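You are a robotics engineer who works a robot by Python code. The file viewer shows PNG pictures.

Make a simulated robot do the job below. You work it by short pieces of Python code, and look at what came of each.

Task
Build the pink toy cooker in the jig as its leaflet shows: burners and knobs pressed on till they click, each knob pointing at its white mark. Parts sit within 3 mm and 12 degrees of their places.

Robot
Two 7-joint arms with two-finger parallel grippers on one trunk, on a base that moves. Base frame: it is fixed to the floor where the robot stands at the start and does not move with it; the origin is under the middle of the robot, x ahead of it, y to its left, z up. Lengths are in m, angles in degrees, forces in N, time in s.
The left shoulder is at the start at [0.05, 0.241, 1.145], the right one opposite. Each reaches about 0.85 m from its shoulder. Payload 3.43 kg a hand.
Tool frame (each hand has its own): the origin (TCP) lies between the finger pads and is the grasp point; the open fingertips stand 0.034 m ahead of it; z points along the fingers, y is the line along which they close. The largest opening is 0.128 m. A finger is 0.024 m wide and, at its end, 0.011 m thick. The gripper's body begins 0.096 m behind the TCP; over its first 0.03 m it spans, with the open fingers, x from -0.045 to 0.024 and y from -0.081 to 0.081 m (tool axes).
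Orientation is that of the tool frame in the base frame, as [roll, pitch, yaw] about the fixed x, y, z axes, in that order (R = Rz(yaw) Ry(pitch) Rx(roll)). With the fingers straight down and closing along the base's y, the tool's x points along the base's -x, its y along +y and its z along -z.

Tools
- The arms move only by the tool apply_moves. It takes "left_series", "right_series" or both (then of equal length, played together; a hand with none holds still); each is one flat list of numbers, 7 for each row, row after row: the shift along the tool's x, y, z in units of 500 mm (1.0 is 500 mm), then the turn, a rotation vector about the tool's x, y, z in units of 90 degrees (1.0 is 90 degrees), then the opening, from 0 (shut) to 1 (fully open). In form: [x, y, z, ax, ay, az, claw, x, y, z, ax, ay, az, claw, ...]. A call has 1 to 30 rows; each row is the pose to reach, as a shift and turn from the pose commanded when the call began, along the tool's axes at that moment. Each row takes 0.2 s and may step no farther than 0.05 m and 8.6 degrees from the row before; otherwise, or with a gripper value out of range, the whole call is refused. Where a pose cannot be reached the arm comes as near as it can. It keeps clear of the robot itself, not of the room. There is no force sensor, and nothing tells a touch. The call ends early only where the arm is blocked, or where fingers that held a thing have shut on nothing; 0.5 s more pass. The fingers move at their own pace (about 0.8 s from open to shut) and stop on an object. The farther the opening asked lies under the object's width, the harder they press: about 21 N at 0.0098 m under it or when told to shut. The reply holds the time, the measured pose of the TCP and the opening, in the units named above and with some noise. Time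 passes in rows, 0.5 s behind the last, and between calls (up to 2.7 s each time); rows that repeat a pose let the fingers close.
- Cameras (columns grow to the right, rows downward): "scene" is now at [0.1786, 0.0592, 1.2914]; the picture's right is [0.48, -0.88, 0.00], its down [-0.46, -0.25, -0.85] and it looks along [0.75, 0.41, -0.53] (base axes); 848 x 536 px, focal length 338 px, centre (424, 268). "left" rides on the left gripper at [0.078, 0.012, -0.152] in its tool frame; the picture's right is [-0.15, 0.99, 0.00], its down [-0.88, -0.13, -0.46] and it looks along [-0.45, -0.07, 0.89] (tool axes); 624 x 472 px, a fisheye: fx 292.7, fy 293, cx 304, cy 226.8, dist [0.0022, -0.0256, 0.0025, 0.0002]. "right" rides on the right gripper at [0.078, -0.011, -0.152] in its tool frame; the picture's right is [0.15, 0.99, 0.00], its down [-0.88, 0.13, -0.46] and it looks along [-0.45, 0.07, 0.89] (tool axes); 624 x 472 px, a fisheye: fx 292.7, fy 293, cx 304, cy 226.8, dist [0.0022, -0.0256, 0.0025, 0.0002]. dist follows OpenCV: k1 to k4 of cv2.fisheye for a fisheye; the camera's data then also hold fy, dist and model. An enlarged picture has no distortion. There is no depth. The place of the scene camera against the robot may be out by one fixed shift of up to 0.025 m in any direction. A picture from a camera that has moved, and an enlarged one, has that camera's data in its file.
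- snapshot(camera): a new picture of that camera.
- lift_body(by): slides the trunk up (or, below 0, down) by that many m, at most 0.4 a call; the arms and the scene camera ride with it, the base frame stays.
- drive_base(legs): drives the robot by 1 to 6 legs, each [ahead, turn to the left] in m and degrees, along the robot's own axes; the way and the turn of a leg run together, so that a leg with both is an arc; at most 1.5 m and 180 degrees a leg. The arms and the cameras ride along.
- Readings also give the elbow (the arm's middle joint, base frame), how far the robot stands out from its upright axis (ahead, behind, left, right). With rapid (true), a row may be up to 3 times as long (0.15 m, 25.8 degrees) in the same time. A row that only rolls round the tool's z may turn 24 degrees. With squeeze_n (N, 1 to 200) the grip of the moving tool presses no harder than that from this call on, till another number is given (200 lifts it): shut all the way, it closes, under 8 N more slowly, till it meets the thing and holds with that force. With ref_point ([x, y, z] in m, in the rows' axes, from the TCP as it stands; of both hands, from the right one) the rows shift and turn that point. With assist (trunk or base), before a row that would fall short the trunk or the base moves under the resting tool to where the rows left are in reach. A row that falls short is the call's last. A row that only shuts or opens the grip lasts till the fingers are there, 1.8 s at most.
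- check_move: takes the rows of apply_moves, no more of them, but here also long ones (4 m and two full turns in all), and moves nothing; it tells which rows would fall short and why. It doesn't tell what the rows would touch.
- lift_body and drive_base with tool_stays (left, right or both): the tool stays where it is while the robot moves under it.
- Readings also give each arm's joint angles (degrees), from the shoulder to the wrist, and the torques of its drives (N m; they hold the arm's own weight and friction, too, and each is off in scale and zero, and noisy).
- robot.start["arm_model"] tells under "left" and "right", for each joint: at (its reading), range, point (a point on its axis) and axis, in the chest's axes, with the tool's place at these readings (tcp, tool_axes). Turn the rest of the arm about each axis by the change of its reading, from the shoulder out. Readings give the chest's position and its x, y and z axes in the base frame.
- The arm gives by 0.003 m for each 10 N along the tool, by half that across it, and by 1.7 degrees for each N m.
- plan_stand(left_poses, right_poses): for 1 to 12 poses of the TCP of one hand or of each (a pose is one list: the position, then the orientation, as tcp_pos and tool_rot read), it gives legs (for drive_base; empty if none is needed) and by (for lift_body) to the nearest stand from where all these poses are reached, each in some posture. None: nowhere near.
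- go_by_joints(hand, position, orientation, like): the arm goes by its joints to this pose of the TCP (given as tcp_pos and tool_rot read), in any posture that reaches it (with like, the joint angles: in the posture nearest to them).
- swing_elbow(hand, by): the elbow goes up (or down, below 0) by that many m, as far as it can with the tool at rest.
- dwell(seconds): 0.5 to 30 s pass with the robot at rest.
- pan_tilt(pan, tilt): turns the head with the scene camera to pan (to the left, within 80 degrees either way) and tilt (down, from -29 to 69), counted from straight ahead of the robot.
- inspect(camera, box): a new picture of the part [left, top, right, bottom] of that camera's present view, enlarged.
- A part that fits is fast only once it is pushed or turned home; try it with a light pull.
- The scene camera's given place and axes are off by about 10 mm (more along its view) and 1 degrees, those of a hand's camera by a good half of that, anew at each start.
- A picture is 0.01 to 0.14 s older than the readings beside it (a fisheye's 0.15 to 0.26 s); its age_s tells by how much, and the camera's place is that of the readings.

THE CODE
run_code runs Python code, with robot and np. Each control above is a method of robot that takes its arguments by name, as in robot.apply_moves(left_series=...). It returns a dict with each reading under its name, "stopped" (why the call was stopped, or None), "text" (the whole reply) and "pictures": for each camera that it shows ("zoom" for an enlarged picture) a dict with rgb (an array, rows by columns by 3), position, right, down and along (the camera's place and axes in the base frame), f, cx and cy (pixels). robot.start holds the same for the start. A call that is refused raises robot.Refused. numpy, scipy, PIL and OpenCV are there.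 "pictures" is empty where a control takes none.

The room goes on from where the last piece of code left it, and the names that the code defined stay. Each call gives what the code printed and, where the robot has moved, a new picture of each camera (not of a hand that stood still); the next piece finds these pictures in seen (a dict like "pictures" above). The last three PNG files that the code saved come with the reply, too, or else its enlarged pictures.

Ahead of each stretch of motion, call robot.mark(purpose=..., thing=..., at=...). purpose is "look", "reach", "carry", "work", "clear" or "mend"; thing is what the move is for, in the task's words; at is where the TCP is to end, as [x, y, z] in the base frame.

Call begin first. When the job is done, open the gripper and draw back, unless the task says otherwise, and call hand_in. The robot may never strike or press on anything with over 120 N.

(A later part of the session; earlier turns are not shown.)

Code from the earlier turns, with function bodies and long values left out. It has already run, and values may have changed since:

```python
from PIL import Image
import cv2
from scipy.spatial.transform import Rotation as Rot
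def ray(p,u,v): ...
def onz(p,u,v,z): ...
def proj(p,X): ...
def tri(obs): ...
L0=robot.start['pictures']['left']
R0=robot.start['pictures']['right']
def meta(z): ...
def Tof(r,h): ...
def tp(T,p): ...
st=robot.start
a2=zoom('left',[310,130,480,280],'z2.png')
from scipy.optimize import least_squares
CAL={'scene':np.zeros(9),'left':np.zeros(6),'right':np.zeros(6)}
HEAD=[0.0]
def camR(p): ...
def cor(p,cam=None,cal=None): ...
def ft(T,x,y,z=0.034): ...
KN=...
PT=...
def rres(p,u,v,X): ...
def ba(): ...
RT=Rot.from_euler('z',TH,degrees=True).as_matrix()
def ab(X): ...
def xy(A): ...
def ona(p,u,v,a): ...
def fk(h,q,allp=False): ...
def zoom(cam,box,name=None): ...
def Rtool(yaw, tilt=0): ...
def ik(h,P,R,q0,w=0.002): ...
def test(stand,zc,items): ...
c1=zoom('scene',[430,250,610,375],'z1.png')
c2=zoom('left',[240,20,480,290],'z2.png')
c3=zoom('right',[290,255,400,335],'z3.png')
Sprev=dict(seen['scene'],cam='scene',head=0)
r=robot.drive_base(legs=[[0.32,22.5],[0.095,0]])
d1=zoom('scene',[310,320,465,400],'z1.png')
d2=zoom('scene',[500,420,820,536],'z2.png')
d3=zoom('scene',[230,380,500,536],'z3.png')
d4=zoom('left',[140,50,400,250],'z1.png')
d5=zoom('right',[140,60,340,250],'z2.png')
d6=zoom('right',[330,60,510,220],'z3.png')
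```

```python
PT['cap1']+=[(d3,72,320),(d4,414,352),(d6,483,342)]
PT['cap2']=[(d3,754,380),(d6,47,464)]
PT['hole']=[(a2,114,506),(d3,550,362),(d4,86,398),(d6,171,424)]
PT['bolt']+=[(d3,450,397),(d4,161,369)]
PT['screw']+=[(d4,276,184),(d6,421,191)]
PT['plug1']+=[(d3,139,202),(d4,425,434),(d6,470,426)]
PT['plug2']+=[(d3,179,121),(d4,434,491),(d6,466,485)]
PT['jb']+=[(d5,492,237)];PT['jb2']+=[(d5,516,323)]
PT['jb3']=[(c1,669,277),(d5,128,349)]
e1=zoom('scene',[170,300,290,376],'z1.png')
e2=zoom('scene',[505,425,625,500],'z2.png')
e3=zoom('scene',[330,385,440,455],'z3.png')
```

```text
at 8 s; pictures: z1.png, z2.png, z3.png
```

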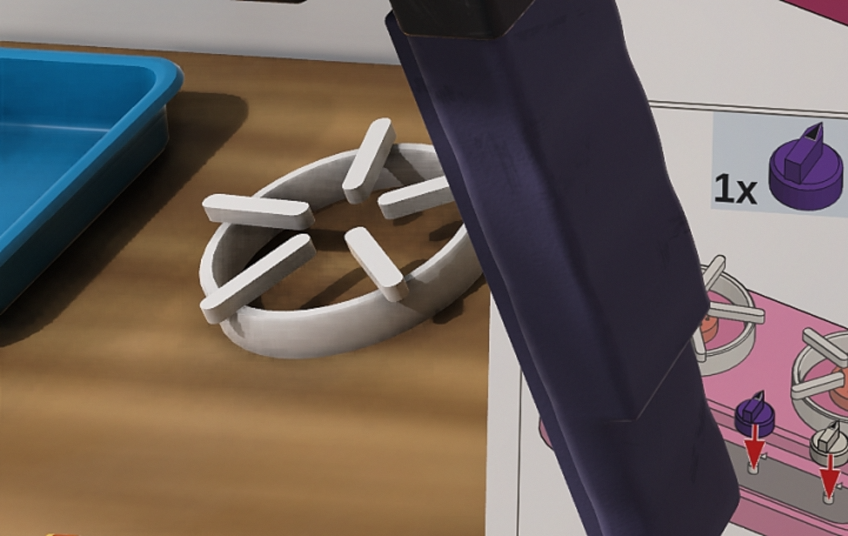

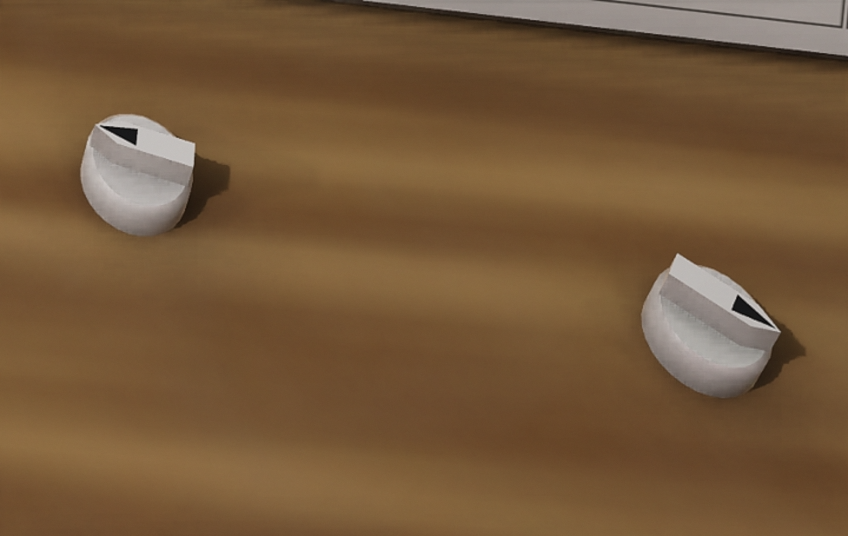

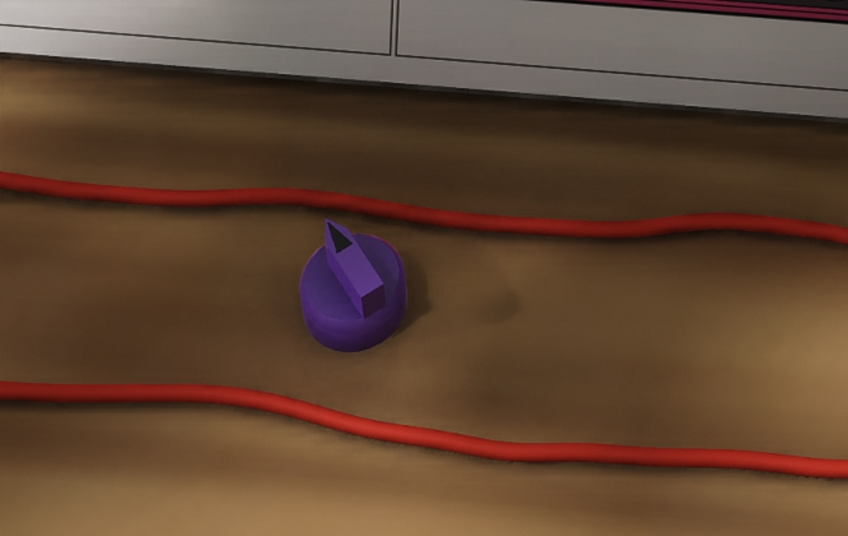

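```python
PT['gA']+=[(e1,203,201)];PT['gB']+=[(e1,383,119)];PT['gD']+=[(e1,395,286)];PT['gE']+=[(e1,202,309)]
PT['w1t']=[(e2,96,125)];PT['w1b']=[(e2,194.5,155)];PT['w2t']=[(e2,780,332)];PT['w2b']=[(e2,673,264)]
PT['pt']=[(e3,327,220)];PT['pb']=[(e3,373.5,289)]
robot.mark(purpose='look',thing='toy cooker',at=r['left_tcp_pos'])
r=robot.pan_tilt(pan=15,tilt=58);LAST=r;print(r['text'])
h1=zoom('scene',[460,280,680,430],'z1.png')
```

```text
time: 9.4
left_tcp_pos: [0.5088, 0.6005, 1.0598]
left_tool_rot: [-179.8, -0.1, -133.2]
left_gripper_width: 0.1281
left_joint angles: [78.4, 97.2, -60.0, 125.9, 102.4, -104.0, 54.8]
left_joint torques: [3.89, 1.91, 5.95, -0.69, 0.06, -0.07, 0.03]
left_elbow: [0.2154, 0.6222, 1.2187]
right_tcp_pos: [0.7341, 0.2698, 1.1862]
right_tool_rot: [179.9, 0.0, -157.3]
right_gripper_width: 0.128
right_joint angles: [110.6, 5.6, -73.5, 86.3, -69.6, 108.7, -92.9]
right_joint torques: [17.44, 2.44, 5.61, -1.45, 0.07, -0.04, -0.15]
right_elbow: [0.8127, -0.004, 1.3182]
trunk travel left (down, up): [-0.376, 0.025]
robot x, y, heading: [0.4005, 0.1, 22.5]
stands out: [0.417, 0.28, 0.614, 0.313]
chest position: [0.4029, 0.1014, 1.205]
chest axes: [[0.9224, 0.3862, -0.0001], [-0.3862, 0.9224, 0.0], [0.0001, 0.0, 1.0]]
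head pan, tilt: [15.0, 58.1]
at 9 s; pictures: scene, right, left, z1.png
```

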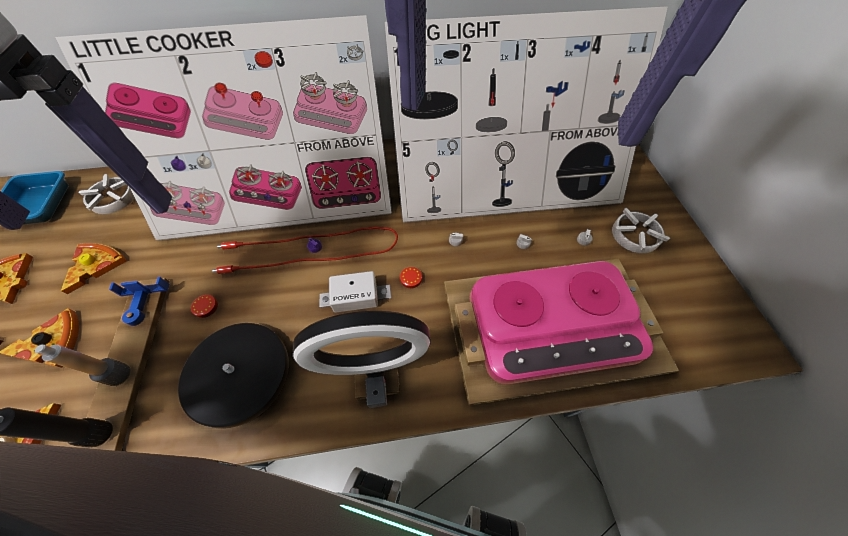

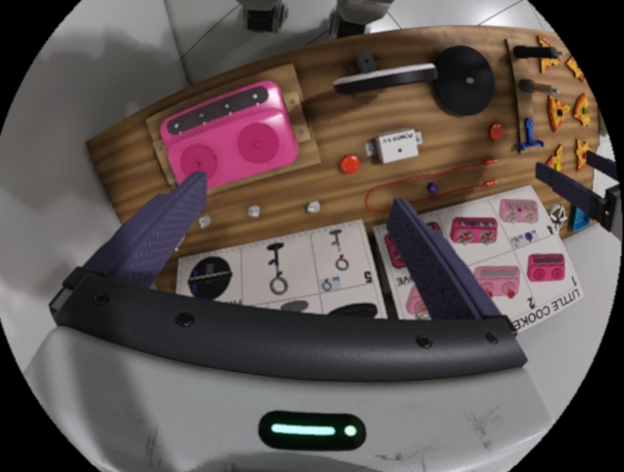

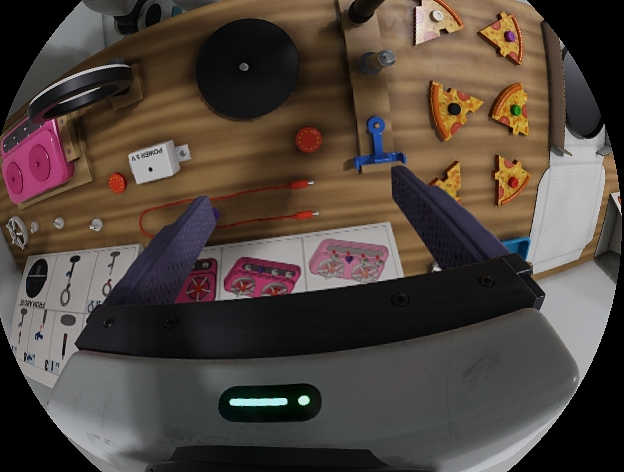

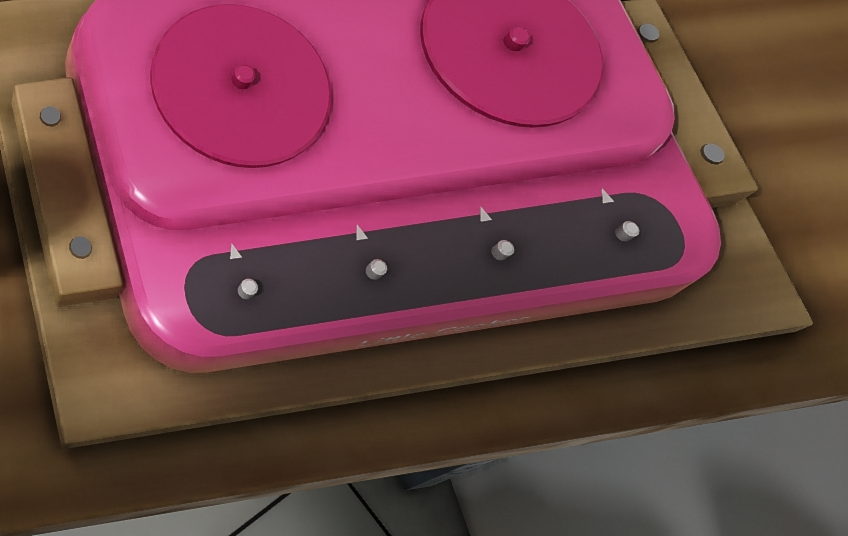

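```python
bad=[id(x) for x in (d1,d2,d3,d4,d5,d6,e1,e2,e3)]
for n in list(PT):
    PT[n]=[o for o in PT[n] if id(o[0]) not in bad]
i1=zoom('left',[90,50,350,250],'z1.png')
i2=zoom('right',[140,55,330,235],'z2.png')
i3=zoom('right',[330,55,510,215],'z3.png')
```

```text
at 9 s; pictures: z1.png, z2.png, z3.png
```

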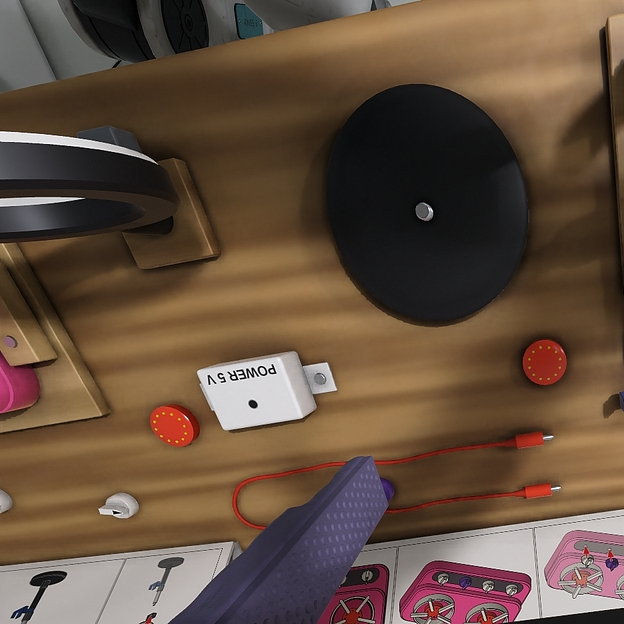

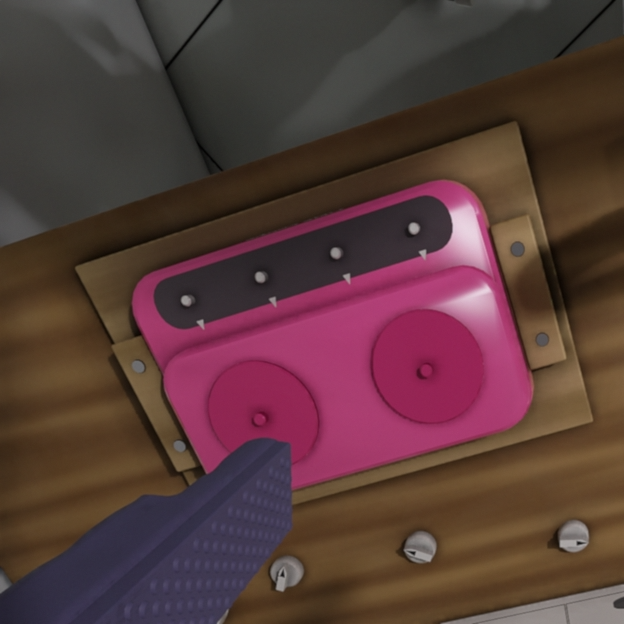

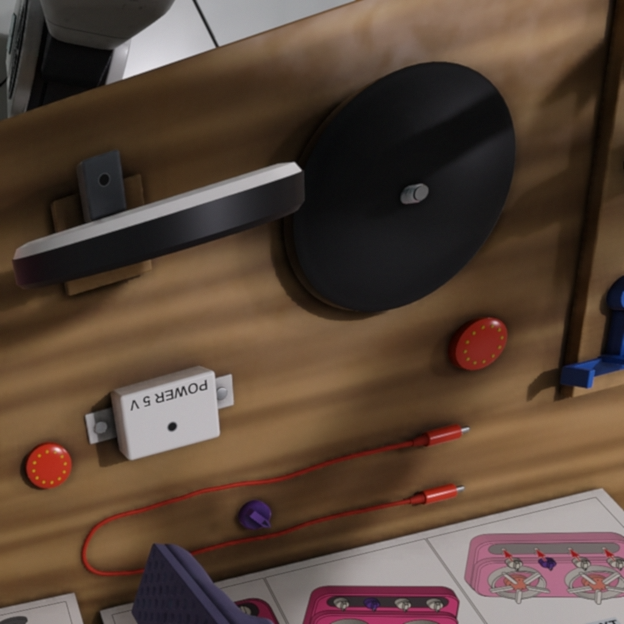

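```python
j1=zoom('scene',[180,220,440,385],'z1.png')
j2=zoom('scene',[440,195,680,320],'z2.png')
j3=zoom('scene',[500,275,645,370],'z3.png')
```

```text
at 9 s; pictures: z1.png, z2.png, z3.png
```

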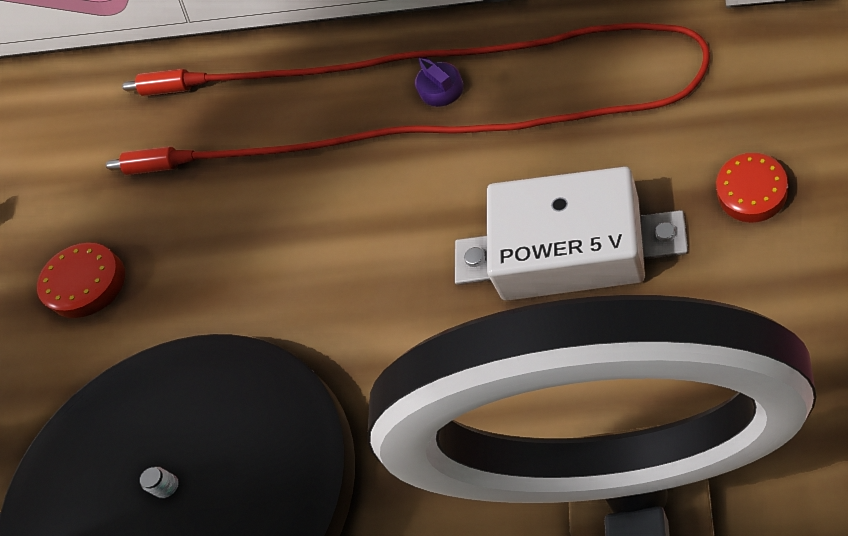

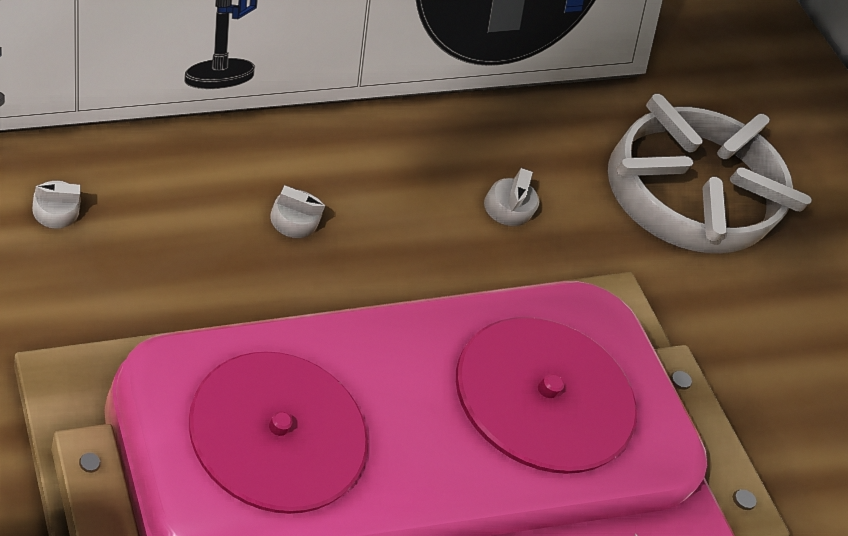

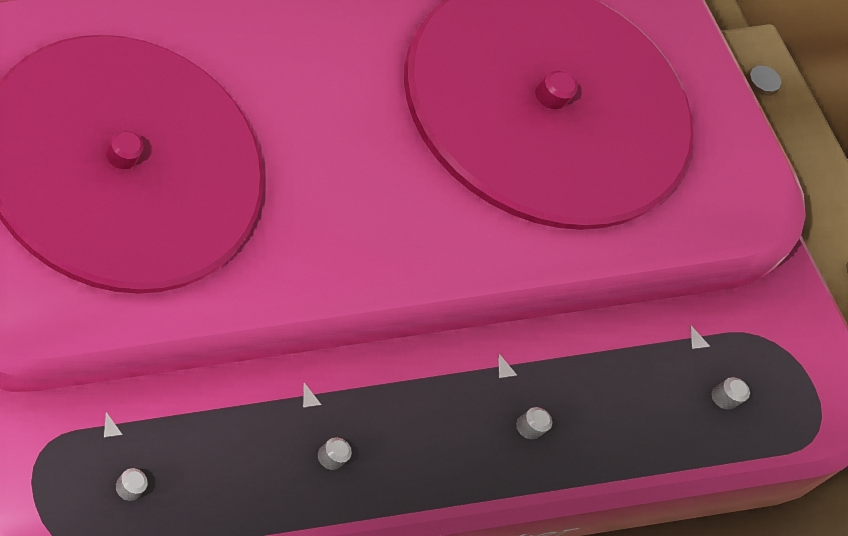

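```python
k1=zoom('left',[4,120,90,240],'z1.png')
k2=zoom('scene',[55,155,195,243],'z2.png')
k3=zoom('scene',[390,60,660,230],'z3.png')
```

```text
at 9 s; pictures: z1.png, z2.png, z3.png
```

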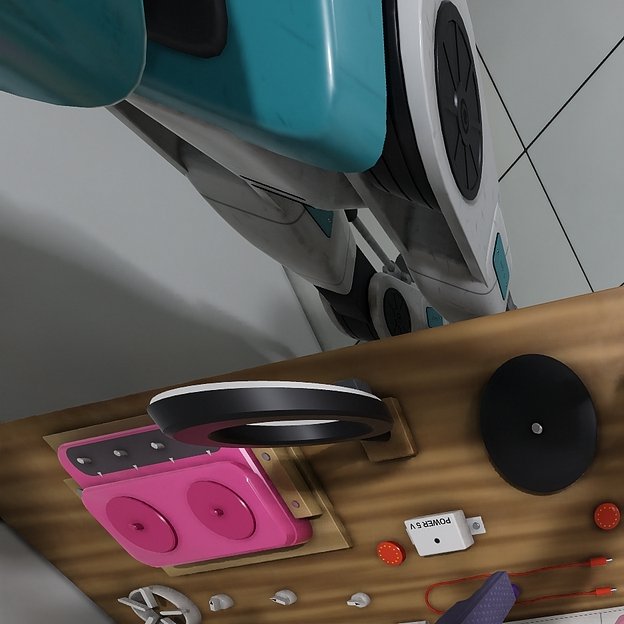

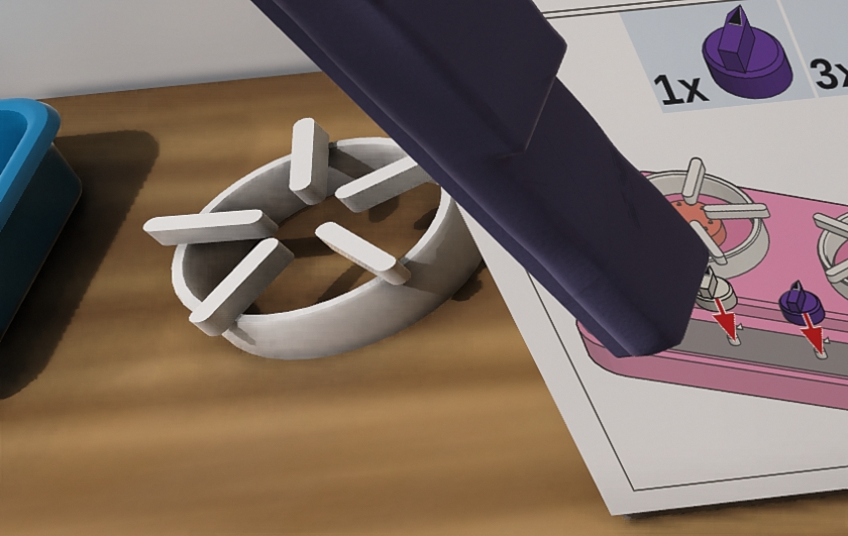

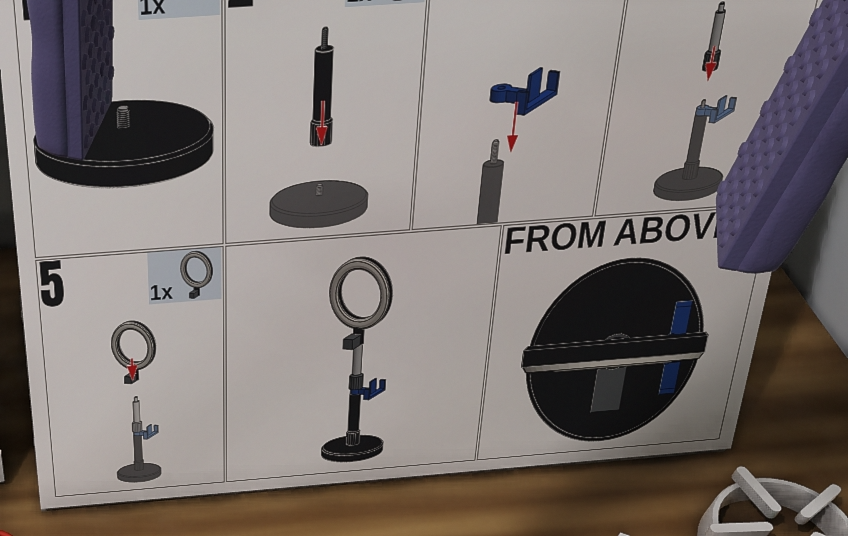

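```python
def add(n,*o): PT.setdefault(n,[]).extend(o)
add('cap1',(i1,545,362),(i3,482,344),(j1,75,275))
add('cap2',(i1,171,427),(i3,49,466),(j1,751,183))
add('hole',(i1,253,404),(i3,172,426),(j1,559,204))
add('bolt',(i1,320,379),(j1,473.5,255.5))
add('bolt2',(i3,101,428),(j1,665,230))
add('screw',(i1,422.5,212),(i3,421.5,192),(j1,152,476))
add('plug1',(i1,554,437),(i3,469,429),(j1,106,166))
add('plug2',(i1,561,489),(i3,464,488),(j1,123,87))
add('jb',(i2,517,248.5),(h1,80,246),(k1,266,456));add('jb2',(i2,542,339.5),(h1,50,115.5),(j2,90,461),(i1,10,341))
add('jb3',(i2,138,367),(h1,713.5,153),(j2,745,498));add('jb4',(i2,179.5,446),(j2,682,379),(j3,766,78))
add('peg1',(i2,425,372),(j3,126.5,144),(c1,322,245),(k1,216,510));add('peg2',(i2,258,420),(j3,561,84),(c1,510,207),(k1,132,526))
add('st1',(i2,413.5,229),(j3,133,480.5),(c3,284,326));add('st2',(i2,335.5,253.5),(j3,338,450),(c3,188,382));add('st3',(i2,260,277.5),(j3,538.5,419.5),(c1,537,333));add('st4',(i2,186,301),(j3,737,389.5),(c1,621,313))
add('m1',(j3,106,412),(i2,424,260),(c3,307,345));add('m2',(j3,304,382),(i2,348.5,284),(c3,212,399));add('m3',(j3,499,353),(i2,275,307));add('m4',(j3,691,324),(i2,203,330))
add('w1t',(j2,35,186),(i2,590,543),(i1,119,510));add('w1b',(j2,80.5,188.5),(i2,559.5,543),(i1,100,511))
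add('w2t',(j2,326,206),(i2,403,549));add('w2b',(j2,283,190),(i2,431,557))
add('w3t',(j2,519,201),(i2,284,564));add('w3b',(j2,526,170),(i2,279,591))
add('pt',(j1,418,57),(i3,272,526));add('pb',(j1,445,76),(i3,251,514))
add('gA',(k2,143,226));add('gB',(k2,305,119));add('gD',(k2,397,268));add('gE',(k2,192,321))
TL,TR=Tof(LAST,'left'),Tof(LAST,'right')
KN+=[(k3,718,267,ft(TR,1,-1)),(k3,72,160,ft(TR,1,1))]
XP={}
def ba(show=None):
    names=[n for n in PT if len(PT[n])>1];X0=np.concatenate([tri([(cor(p),u,v) for p,u,v in PT[n]])[0] for n in names])
    def un(x): return {'scene':x[:9],'left':x[9:15],'right':x[15:21]}
    obs=[(p,u,v,-1,X) for p,u,v,X in KN]+[(p,u,v,i,np.zeros(3)) for i,n in enumerate(names) for p,u,v in PT[n]]
    Rs=np.array([camR(o[0]) for o in obs]);Ps=np.array([o[0]['position'] for o in obs])
    dc=np.array([ray(dict(o[0],right=np.eye(3)[0],down=np.eye(3)[1],along=np.eye(3)[2]),o[1],o[2])[1] for o in obs])
    ci=np.array([['scene','left','right'].index(o[0]['cam']) for o in obs]);idx=np.array([o[3] for o in obs]);XK=np.array([o[4] for o in obs])
    Hs=np.array([Rot.from_euler('z',o[0].get('head',0),degrees=True).as_matrix()*(o[0]['cam']=='scene') for o in obs])
    fl=[i for i,n in enumerate(names) if n[0]=='f' and n[1].isdigit()]
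    def err(x):
        C=np.array([x[:6],x[9:15],x[15:21]])[ci];X=np.where(idx[:,None]<0,XK,x[21:].reshape(-1,3)[idx])
        o=Ps+np.einsum('nij,nj->ni',Rs,C[:,:3])+Hs@x[6:9]
        d=np.einsum('nij,nj->ni',Rs,Rot.from_rotvec(C[:,3:]).apply(dc));w=X-o
        return np.cross(d,w),np.linalg.norm(w,axis=1)
    def f(x):
        e,d=err(x);sg=np.where(idx<0,np.where(ci==0,0.001,0.0005),0.0002+d*0.001)
        return np.concatenate([x[:3]/0.007,x[3:6]/0.012,x[6:9]/0.012,x[9:12]/0.004,x[12:15]/0.007,x[15:18]/0.004,x[18:21]/0.007,(e/sg[:,None]).ravel(),x[21:].reshape(-1,3)[fl,2]/0.002])
    s=least_squares(f,np.concatenate([CAL['scene'],CAL['left'],CAL['right'],X0]),loss='soft_l1',f_scale=2)
    CAL.update(un(s.x));sd=np.sqrt(np.diag(np.linalg.inv(s.jac.T@s.jac)));e=np.linalg.norm(err(s.x)[0],axis=1)*1000
    print(round(s.cost,1),CAL,sd[:21]);print('KN',e[idx<0].round(1))
    for i,n in enumerate(names):
        XP[n]=s.x[21+3*i:24+3*i].copy()
        if show is None or n in show: print(n,ab(XP[n]),(sd[21+3*i:24+3*i]*1000).round(1),e[idx==i].round(1))
ba()
```

```text
56.8 {'scene': array([-0.0031, -0.0083,  0.0058, -0.0077, -0.009 , -0.0086, -0.0025,
        0.0007, -0.0123]), 'left': array([ 0.0026,  0.0065,  0.0014,  0.0006, -0.001 ,  0.0086]), 'right': array([-0.0002,  0.0031,  0.0068, -0.0026,  0.007 ,  0.0031])} [0.0057 0.0025 0.0022 0.0015 0.0013 0.0011 0.0024 0.0053 0.0031 0.0004
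 0.0005 0.0006 0.0016 0.0014 0.0009 0.0004 0.0004 0.0006 0.0014 0.0013
 0.0009]
KN [0.5 0.4 0.4 0.7 0.4 0.3 0.7 0.9 1.2 2.  2.5 0.9 0.8 1.1 1.5 0.7]
screw [ 0.6715 -0.0136  0.8325] [0.5 0.4 0.9] [0.9 1.  0.7 0.9 0.3 0.2 1. ]
cap1 [0.7872 0.0538 0.8058] [0.6 0.6 1.2] [0.7 0.2 1.  1.2 1.3 0.4]
plug1 [0.8531 0.0529 0.8004] [0.6 0.8 1.3] [0.2 1.2 1.2 0.8 0.5 0.5]
plug2 [0.9042 0.0532 0.8004] [0.6 1.  1.4] [0.3 0.9 1.2 0.9 0.7 0.7]
bolt [ 0.7732 -0.1363  0.8003] [0.7 0.6 1.2] [0.4 0.4 0.1 0.2]
f1 [ 0.6514 -0.7049  0.0002] [2.7 2.  2. ] [1.7 1.5]
f2 [ 0.9791 -0.5577 -0.    ] [2.7 2.1 2. ] [0.2 2.2 2.2]
f3 [ 0.2804  0.1115 -0.0007] [1.8 1.4 2. ] [1.4 2.  0.4]
jb [ 0.6509 -0.349   0.8265] [0.7 0.6 1. ] [0.9 1.7 0.7 1.  0.7 0.5 0.4]
gA [1.0593 0.327  0.8172] [1.  4.  2.6] [0.5 0.3 0.2]
gB [1.1046 0.2951 0.8158] [1.2 4.2 2.7] [1.  0.7 0.5]
gC [1.0843 0.2427 0.8165] [2.7 6.6 4.6] [0.4 0.2]
gD [1.0317 0.2445 0.8155] [1.1 3.3 2.4] [0.7 0.5 0.7]
gE [1.0145 0.2967 0.8175] [0.9 3.5 2.5] [0.5 0.3 0.3]
jb2 [ 0.7071 -0.349   0.8268] [0.7 0.6 1.1] [1.3 0.2 0.3 0.1 0.3 0.2]
cap2 [ 0.7925 -0.2772  0.8053] [0.8 0.7 1.4] [0.9 0.5 0.4]
hole [ 0.7802 -0.1841  0.8282] [0.7 0.6 1.2] [0.5 0.5 0.5 0.4]
jb3 [ 0.6527 -0.6122  0.8269] [1.5 1.1 2.1] [0.8 0.2 0.4 0.3]
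w1t [ 0.8593 -0.3541  0.8177] [1.  0.7 1.5] [0.2 1.1 0.9]
w1b [ 0.8578 -0.377   0.8126] [1.1 0.7 1.6] [0.3 1.1 0.8]
w2t [ 0.8283 -0.4929  0.8158] [2.8 0.9 4.3] [0.1 0. ]
w2b [ 0.8397 -0.4742  0.8173] [2.7 1.  4.3] [0.1 0.1]
pt [ 0.8858 -0.1109  0.8193] [1.  3.  4.2] [0.2 0.2]
pb [ 0.8716 -0.1258  0.8181] [1.  2.9 4.3] [0.9 0.9]
bolt2 [ 0.7745 -0.2311  0.7997] [1.  1.6 4. ] [0.1 0.1]
jb4 [ 0.7082 -0.611   0.8284] [2.6 1.2 3.6] [0.4 0.2 0.3]
peg1 [ 0.7018 -0.4236  0.8545] [0.9 0.7 1.3] [0.7 0.4 1.2 2.2]
peg2 [ 0.7021 -0.5379  0.8561] [1.1 0.8 1.4] [0.1 0.1 0.9 0.4]
st1 [ 0.6233 -0.4059  0.8392] [0.9 0.7 1.7] [0.2 0.1 0.2]
st2 [ 0.6235 -0.4561  0.8393] [1.  0.7 1.7] [0.3 0.2 0.1]
st3 [ 0.6238 -0.5059  0.8395] [1.1 0.9 1.8] [0.2 0.5 0.5]
st4 [ 0.6241 -0.5561  0.8397] [1.2 1.  1.9] [0.3 0.6 0.5]
m1 [ 0.6413 -0.4059  0.8352] [0.9 0.7 1.7] [0.3 0.2 0.2]
m2 [ 0.6419 -0.4561  0.8345] [1.  0.7 1.8] [0.2 0.1 0.1]
m3 [ 0.6421 -0.5057  0.8354] [1.7 1.1 3.6] [0.1 0.1]
m4 [ 0.6427 -0.556   0.835 ] [2.  1.3 3.8] [0.1 0.1]
w3t [ 0.8132 -0.582   0.8229] [3.4 0.9 4.5] [0.2 0.2]
w3b [ 0.8379 -0.6008  0.8121] [3.8 0.9 4.8] [0.2 0.1]
at 9 s; pictures: none, as the robot has not moved
```

```python
from PIL import ImageDraw
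def circ(c,r,n=72):
    t=np.linspace(0,2*np.pi,n);return xy(np.array(c)+np.stack([r*np.cos(t),r*np.sin(t),0*t],1))
def over(p,curves,name,pts=()):
    im=Image.fromarray(p['rgb']).copy();d=ImageDraw.Draw(im);q=cor(p)
    for i,c in enumerate(curves):
        for u,v in proj(q,c): d.ellipse([u-.6,v-.6,u+.6,v+.6],fill=['#00ff00','#00ffff','#ffff00','#ffffff'][i%4])
    for X in pts:
        u,v=proj(q,X);d.line([u-5,v,u+5,v],fill='#00ff00');d.line([u,v-5,u,v+5],fill='#00ff00')
    im.save(name)
def snap(cam):
    p=dict(robot.snapshot(camera=cam)['pictures'][cam]);p['cam']=cam;p['head']=HEAD[0];return p
def zat(cam,X,half=None,name=None):
    p=snap(cam);u,v=proj(cor(p),X);H,W=p['rgb'].shape[:2]
    half=half or (70 if cam=='scene' else 50)
    hv=half*(536/848 if cam=='scene' else 1)
    return zoom(cam,[max(0,u-half),max(0,v-hv),min(W,u+half),min(H,v+hv)],name)
c=ab(XP['cap1']);c2_=ab(XP['cap2'])
z=zat('scene',XP['cap1'],40);over(z,[circ(c-[0,0,0.001],0.018),circ(c-[0,0,0.0105],0.018)],'z1.png',[XP['cap1']])
z=zat('scene',XP['cap2'],40);over(z,[circ(c2_-[0,0,0.001],0.018),circ(c2_-[0,0,0.0105],0.018)],'z2.png',[XP['cap2']])
pg=ab(XP['peg1'])
z=zat('scene',XP['peg1'],50);over(z,[circ(pg,0.003,20),circ(pg-[0,0,0.007],0.004,20),circ(pg-[0,0,0.007],0.035)],'z3.png')
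```

```text
at 9 s; pictures: z1.png, z2.png, z3.png
```

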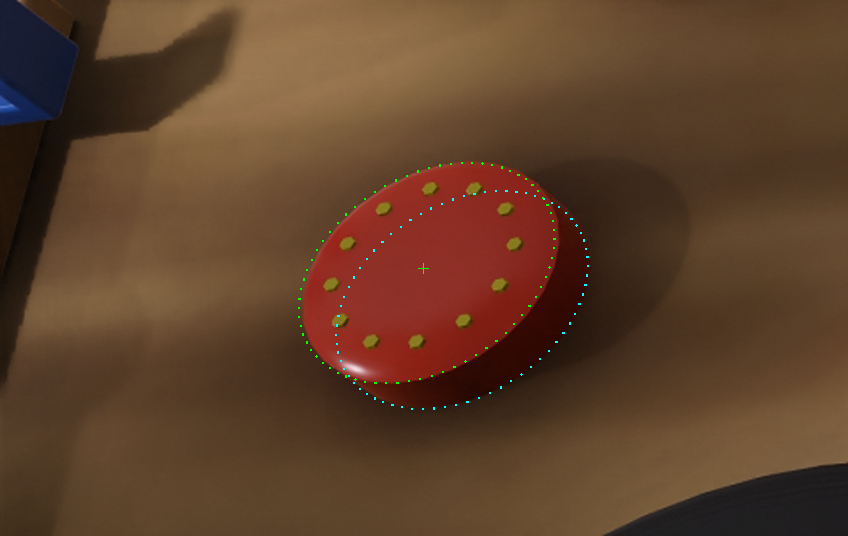

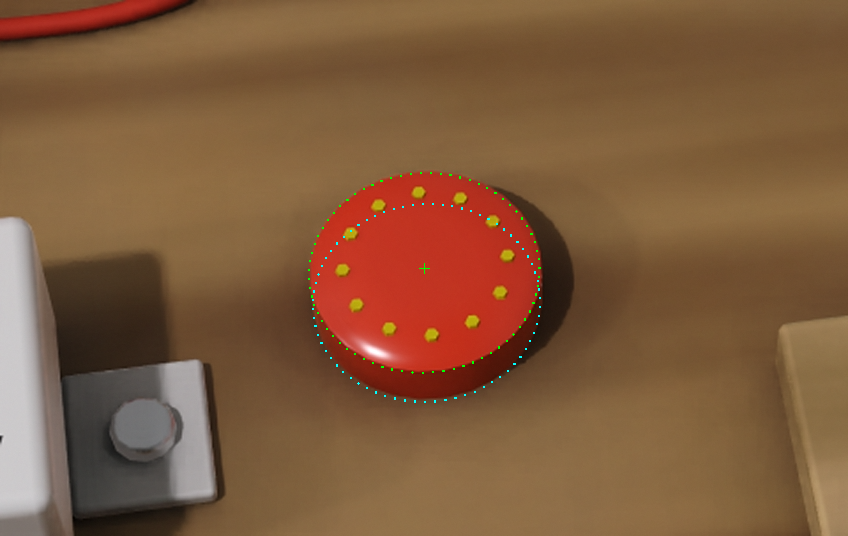

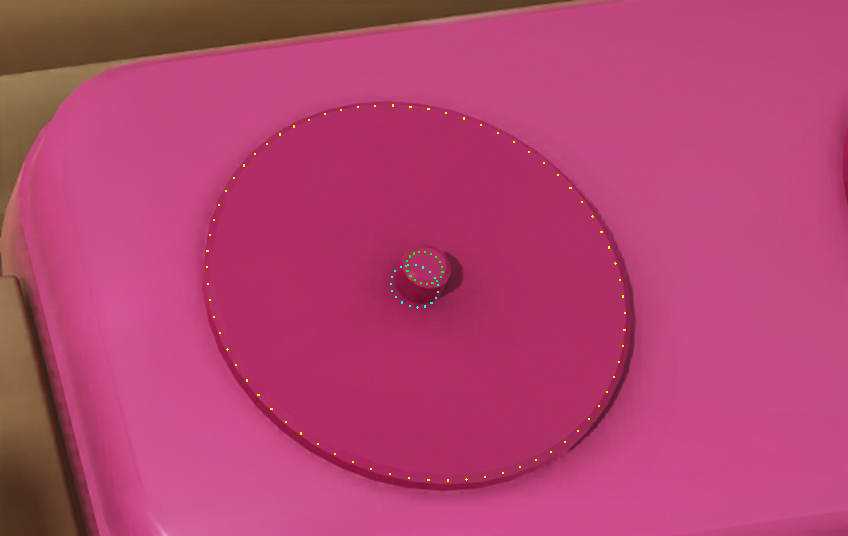

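```python
ZT=0.7953
def Tcam(p):
    T=np.eye(4);T[:3,:3]=camR(p);T[:3,3]=p['position'];return T
for h,p0 in (('left',L0),('right',R0)):
    for rr,p in ((st,p0),(LAST,snap(h)),(LAST,snap(h))):
        M=np.linalg.inv(Tof(rr,h))@Tcam(p);print(h,M[:3,3],Rot.from_matrix(M[:3,:3]).as_rotvec(degrees=True))
def dots(p,X,z=None):
    im=p['rgb'].astype(int);m=((im[...,1]>0.62*im[...,0])&(im[...,2]<0.45*im[...,1])&(im[...,0]>70)).astype(np.uint8)
    n,lab,stt,cen=cv2.connectedComponentsWithStats(m);q=cor(p);out=[]
    for i in range(1,n):
        Y=onz(q,*cen[i],X[2])
        if stt[i,4]>8 and 0.009<np.linalg.norm(Y-X)<0.0165 and stt[i,4]<600: out.append((cen[i],Y))
    Y=np.array([o[1] for o in out]);A=ab(Y);c=A.mean(0);d=A-c
    ph=np.degrees(np.angle(np.exp(12j*np.arctan2(d[:,1],d[:,0])).mean()))/12
    return len(out),c,np.linalg.norm(d,axis=1).mean(),ph,proj(q,xy(c))
for n in ('cap1','cap2'):
    z=zat('scene',XP[n],40,'z1.png');o=dots(z,XP[n]);print(o)
from scipy.spatial.transform import Slerp
def pose(A,yaw,tilt=0):
    T=np.eye(4);T[:3,:3]=Rtool(yaw,tilt);T[:3,3]=xy(A);return T
def desc(T):
    R=RT.T@T[:3,:3]@np.diag([-1,1,-1.]);e=Rot.from_matrix(R).as_euler('ZYX',degrees=True)
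    return ab(T[:3,3]).round(4),np.array([e[0],-e[1],e[2]]).round(1)
CMD={h:Tof(LAST,h) for h in ('left','right')};GR={'left':0.128,'right':0.128}
from scipy.ndimage import gaussian_filter1d
def path(h,wps,n=None,v=0.04,w=7.5,sm=0.5):
    # wps: list of (T, opening); rounded corners, eased ends
    Ts=[CMD[h]]+[x[0] for x in wps];gs=[GR[h]]+[x[1] for x in wps]
    L=[max(np.linalg.norm(b[:3,3]-a[:3,3])/v,np.degrees(Rot.from_matrix(b[:3,:3]@a[:3,:3].T).magnitude())/w,0.05) for a,b in zip(Ts,Ts[1:])]
    s=np.concatenate([[0],np.cumsum(L)]);N=600;ss=np.linspace(0,s[-1],N)
    P=np.stack([np.interp(ss,s,[T[i,3] for T in Ts]) for i in range(3)],1);G=np.interp(ss,s,gs)
    Q=Slerp(s,Rot.from_matrix([T[:3,:3] for T in Ts]))(ss).as_quat()
    for i in range(1,N):
        if Q[i]@Q[i-1]<0: Q[i]*=-1
    D=np.hstack([P,Q]);E=np.vstack([2*D[0]-D[:0:-1],D,2*D[-1]-D[-2::-1]])
    D=gaussian_filter1d(E,min(sm/s[-1]*N,100),axis=0)[N-1:2*N-1]
    n=n or max(2,int(np.ceil(s[-1]+1.2)))
    wt=np.ones(n)
    if n>2: wt[0]=0.55;wt[-1]=0.3
    u=np.cumsum(wt)/wt.sum()*s[-1];out=[]
    for x in u:
        d=np.array([np.interp(x,ss,D[:,i]) for i in range(7)]);T=np.eye(4);T[:3,3]=d[:3];T[:3,:3]=Rot.from_quat(d[3:]).as_matrix();out.append((T,float(np.interp(x,ss,G))))
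    out[-1]=(Ts[-1],gs[-1]);return out
def rows(h,pl):
    o=[]
    for T,g in pl:
        M=np.linalg.inv(CMD[h])@T;o+=list(M[:3,3]/0.5)+list(Rot.from_matrix(M[:3,:3]).as_rotvec(degrees=True)/90)+[min(1,max(0,g/0.128))]
    return [float(x) for x in o]
def plan(left=None,right=None,**k):
    W={h:w for h,w in (('left',left),('right',right)) if w}
    n=k.pop('n',None) or max(len(path(h,w,**k)) for h,w in W.items())
    return {h:path(h,w,n=n,**k) for h,w in W.items()}
def check(**k):
    pl=plan(**k);r=robot.check_move(**{h+'_series':rows(h,p) for h,p in pl.items()});print([len(p) for p in pl.values()],r['text']);return r
LOG=[]
def run(pl,**ex):
    global LAST
    r=robot.apply_moves(**{h+'_series':rows(h,p) for h,p in pl.items()},**ex);LAST=r;LOG.append({k:v for k,v in r.items() if k!='pictures'});HEAD[0]=r['robot x, y, heading'][2]
    if r['stopped']: print('STOPPED',r['text'])
    for h,p in pl.items():
        CMD[h]=p[-1][0] if not r['stopped'] else Tof(r,h);GR[h]=p[-1][1]
        print(h,'t',r['time'],'cmd',*desc(p[-1][0]),'is',*desc(Tof(r,h)),'w',r[h+'_gripper_width'],'elbow',ab(r[h+'_elbow']).round(3),'q',r[h+'_joint angles'],'tq',r[h+'_joint torques'],'chest',ab(r['chest position']))
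    return r
def go(ex={},**k): return run(plan(**k),**ex)
print(desc(CMD['left']),desc(CMD['right']))
```

```text
left [ 0.0777  0.0117 -0.1518] [-20.0144 -23.3235  96.4343]
left [ 0.0781  0.0112 -0.1536] [-20.0748 -23.1102  96.2622]
left [ 0.0781  0.0112 -0.1536] [-20.0748 -23.1102  96.2622]
right [ 0.0793 -0.01   -0.1532] [-22.2849 -19.3004  79.8487]
right [ 0.078  -0.0113 -0.1518] [-22.2507 -19.439   79.8765]
right [ 0.078  -0.0113 -0.1518] [-22.2507 -19.439   79.8765]
(12, array([0.7879, 0.0541, 0.8058]), np.float64(0.012921895661557133), np.float64(6.612119938915019), array([422.8312, 263.7617]))
(12, array([ 0.7935, -0.2774,  0.8053]), np.float64(0.012914983628146985), np.float64(-2.4086106854324245), array([424.5645, 262.5364]))
(array([0.7858, 0.0449, 1.0598]), array([ 0.3, -0.1, -0.2])) (array([ 0.7013, -0.3462,  1.1862]), array([-23.8,  -0. ,   0.1]))
at 9 s; pictures: z1.png
```

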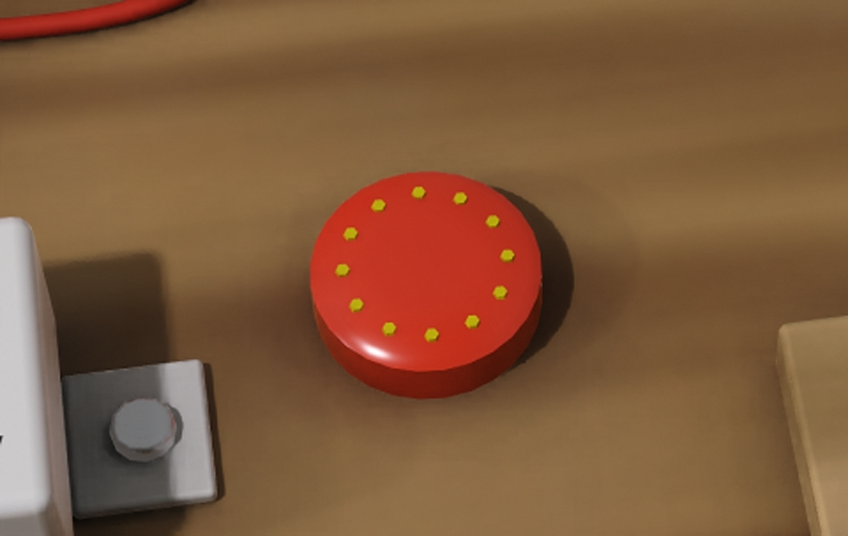

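```python
t=tri([(cor(i3),160,247),(cor(j1),595,296)]);print('ring back top',ab(t[0]),t[1])
t=tri([(cor(i3),304,195),(cor(j1),370,415)]);print('ring left',ab(t[0]),t[1])
t=tri([(cor(i3),14,272),(cor(j1),815,375)]);print('ring right',ab(t[0]),t[1])
sl=snap('left');ss=snap('scene')
t=tri([(cor(sl),355,166),(cor(ss),166,280)]);print('clamp',ab(t[0]),t[1])
print('tab',ab(onz(cor(j1),684,211,0.797)),ab(onz(cor(j1),688,253,0.797)),'box',ab(onz(cor(j1),632,167,0.828)))
print('leaf',ab(onz(cor(k3),41,508,0.799)),ab(onz(cor(k3),731,448,0.799)),ab(onz(cor(k2),613,515,0.799)),ab(onz(cor(ss),392,213,0.799)))
t=tri([(cor(ss),56,37),(cor(Sprev),214,190)]);print('leaf1 TL',ab(t[0]),t[1])
t=tri([(cor(ss),366,15),(cor(Sprev),384,175)]);print('leaf1 TR',ab(t[0]),t[1])
t=tri([(cor(ss),668,7),(cor(dict(d3,f=338.4,cx=424,cy=268)),746,260)]);print('leaf2 TR',ab(t[0]),t[1])
C1=np.array([0.7875,0.054]);C2=np.array([0.793,-0.2773])
ZG=ZT+0.003+0.034
WL=[(pose([*C1,ZG+0.045],6.6),0.058)];WR=[(pose([0.78,-0.285,1.0],-30),0.08),(pose([*C2,ZG+0.045],-32.4),0.058)]
r=check(left=WL,right=WR);print(r.keys())
```

```text
ring back top [ 0.6507 -0.2238  0.9919] [0.0033, 0.0033]
ring left [ 0.6485 -0.1355  0.9317] [0.0008, 0.0008]
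ring right [ 0.6443 -0.286   0.9221] [0.0002, 0.0002]
clamp [0.8316 0.1126 0.8185] [0.002, 0.002]
tab [ 0.7854 -0.2415  0.797 ] [ 0.7614 -0.2413  0.797 ] box [ 0.7962 -0.2197  0.828 ]
leaf [ 0.9146 -0.2773  0.799 ] [ 0.901  -0.7004  0.799 ] [0.936  0.1658 0.799 ] [ 0.9378 -0.2589  0.799 ]
leaf1 TL [1.0887 0.1666 1.0607] [0.0, 0.0]
leaf1 TR [ 1.102  -0.2567  1.0564] [0.0, 0.0]
leaf2 TR [ 1.0974 -0.7415  1.0401] [0.0014, 0.0014]
[10, 10] every row is in reach
dict_keys(['stopped', 'text', 'every row is in reach', 'pictures'])
at 9 s; pictures: scene
```

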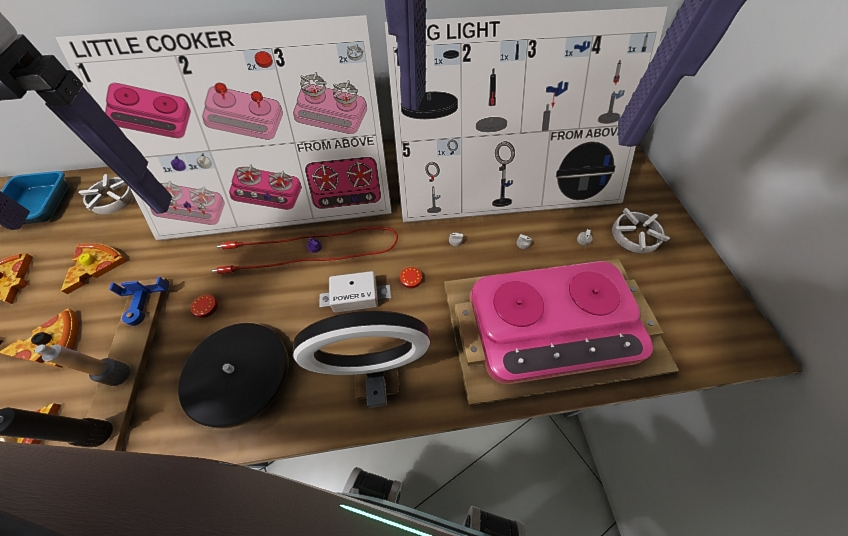

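```python
robot.mark(purpose='reach',thing='red burners',at=xy([*C2,ZG]).tolist())
r=go(left=WL,right=WR)
MOUNT={'left':[np.linalg.inv(Tof(st,'left'))@Tcam(L0)],'right':[np.linalg.inv(Tof(st,'right'))@Tcam(R0)]}
def upd():
    for h in ('left','right'): MOUNT[h].append(np.linalg.inv(Tof(LAST,h))@Tcam(snap(h)))
def Ttrue(h,p=None):
    M=np.eye(4);M[:3,3]=np.mean([m[:3,3] for m in MOUNT[h]],0);M[:3,:3]=Rot.from_matrix([m[:3,:3] for m in MOUNT[h]]).mean().as_matrix()
    return Tcam(p or snap(h))@np.linalg.inv(M)
MOUNT['left'].append(np.linalg.inv(TL)@Tcam(i1));MOUNT['right'].append(np.linalg.inv(TR)@Tcam(i2))
upd()
print(desc(Ttrue('left')),desc(Ttrue('right')),r['chest axes'])
m1=zat('left',XP['cap1'],70,'z1.png');print(dots(m1,XP['cap1']))
m2=zat('right',XP['cap2'],70,'z2.png');print(dots(m2,XP['cap2']))
```

```text
left t 12.2 cmd [0.7875 0.054  0.8773] [ 6.6 -0.   0. ] is [0.7861 0.0555 0.8763] [ 6.7 -0.1  0.2] w 0.0573 elbow [0.607 0.27  1.218] q [59.5, 97.4, -81.4, 125.2, 80.3, -70.4, 60.4] tq [4.38, 4.71, 6.08, 0.65, 0.11, -0.11, 0.0] chest [ 0.3511 -0.222   1.2047]
right t 12.2 cmd [ 0.793  -0.2773  0.8773] [-32.4  -0.    0. ] is [ 0.7923 -0.277   0.8761] [-32.3   0.2  -0.2] w 0.0571 elbow [ 0.605 -0.5    1.183] q [86.5, -13.0, -104.2, 65.0, -87.6, 76.7, -93.3] tq [19.67, 1.22, 5.65, -0.01, 0.09, 0.0, -0.2] chest [ 0.3511 -0.222   1.2047]
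(array([0.7855, 0.0554, 0.8774]), array([ 6.8, -0.1,  0.1])) (array([ 0.7937, -0.2774,  0.8753]), array([-32.3,   0.2,  -0. ])) [[0.9224, 0.3862, -0.0001], [-0.3862, 0.9224, -0.0001], [0.0001, 0.0001, 1.0]]
(12, array([0.7874, 0.0545, 0.8058]), np.float64(0.0131106621623072), np.float64(6.820875560660926), array([318.0574, 329.358 ]))
(12, array([ 0.7934, -0.2762,  0.8053]), np.float64(0.012907852473686412), np.float64(-2.495275007067476), array([320.0782, 330.6881]))
at 12 s; pictures: scene, right, left, z1.png, z2.png
```

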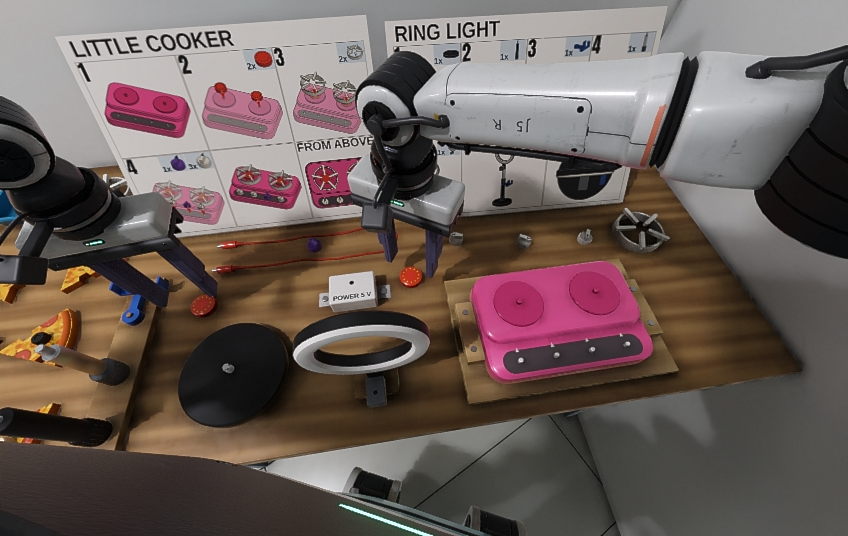

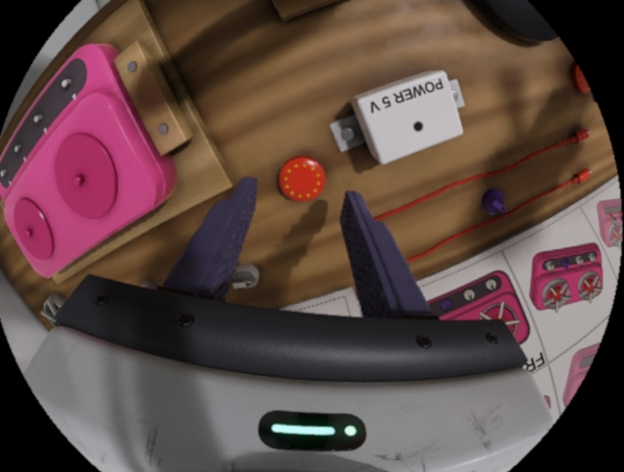

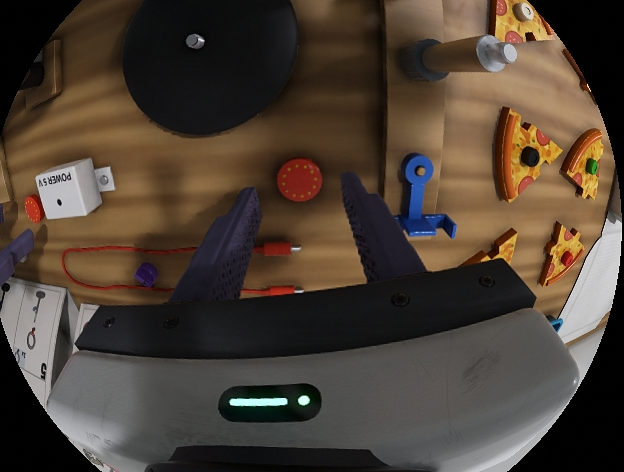

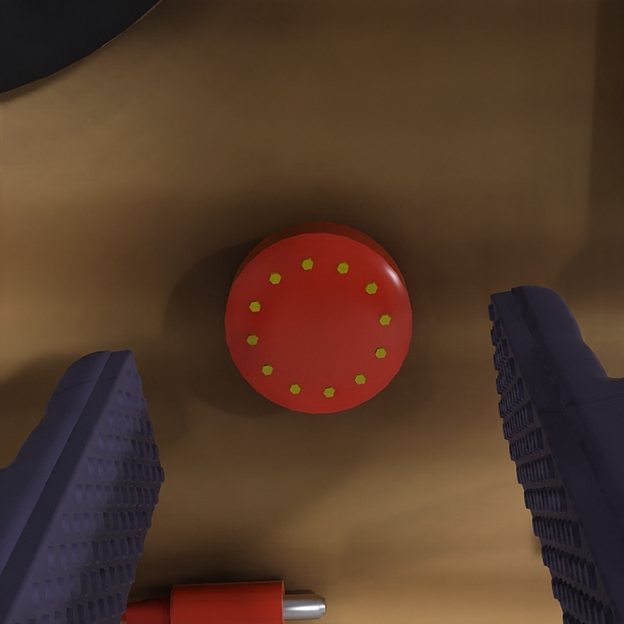

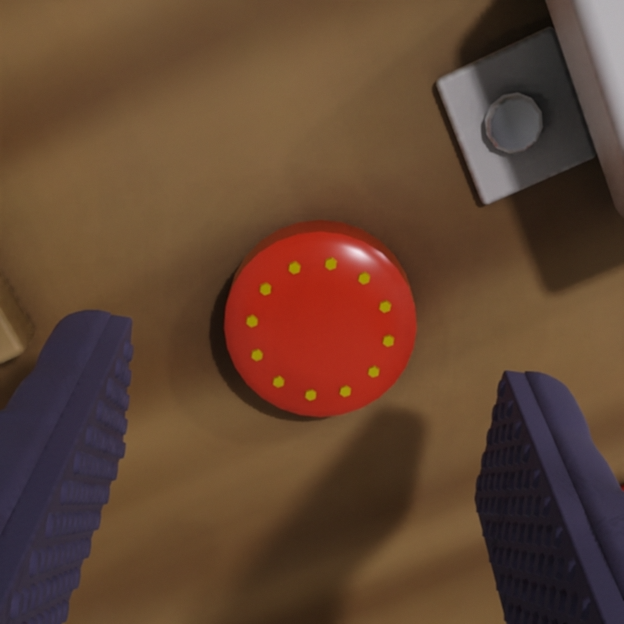

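```python
print(desc(Ttrue('left')),desc(Ttrue('right')))
m1=zat('left',XP['cap1'],70,'z1.png');o1=dots(m1,XP['cap1']);print(o1,m1['age_s'])
m2=zat('right',XP['cap2'],70,'z1.png');o2=dots(m2,XP['cap2']);print(o2,m2['age_s'])
m3=zoom('right',[20,50,180,260],'z1.png')
m4=zoom('right',[320,60,540,240],'z2.png')
m5=zoom('left',[40,30,320,310],'z3.png')
```

```text
(array([0.7855, 0.0554, 0.8774]), array([ 6.8, -0.1,  0.1])) (array([ 0.7937, -0.2774,  0.8753]), array([-32.3,   0.2,  -0. ]))
(12, array([0.7874, 0.0545, 0.8058]), np.float64(0.013110302390407813), np.float64(6.820632228258593), array([318.0679, 329.3537])) 0.183
(12, array([ 0.7934, -0.2763,  0.8053]), np.float64(0.012907666326385792), np.float64(-2.503803672862859), array([320.0666, 330.6905])) 0.2
at 12 s; pictures: z1.png, z2.png, z3.png
```

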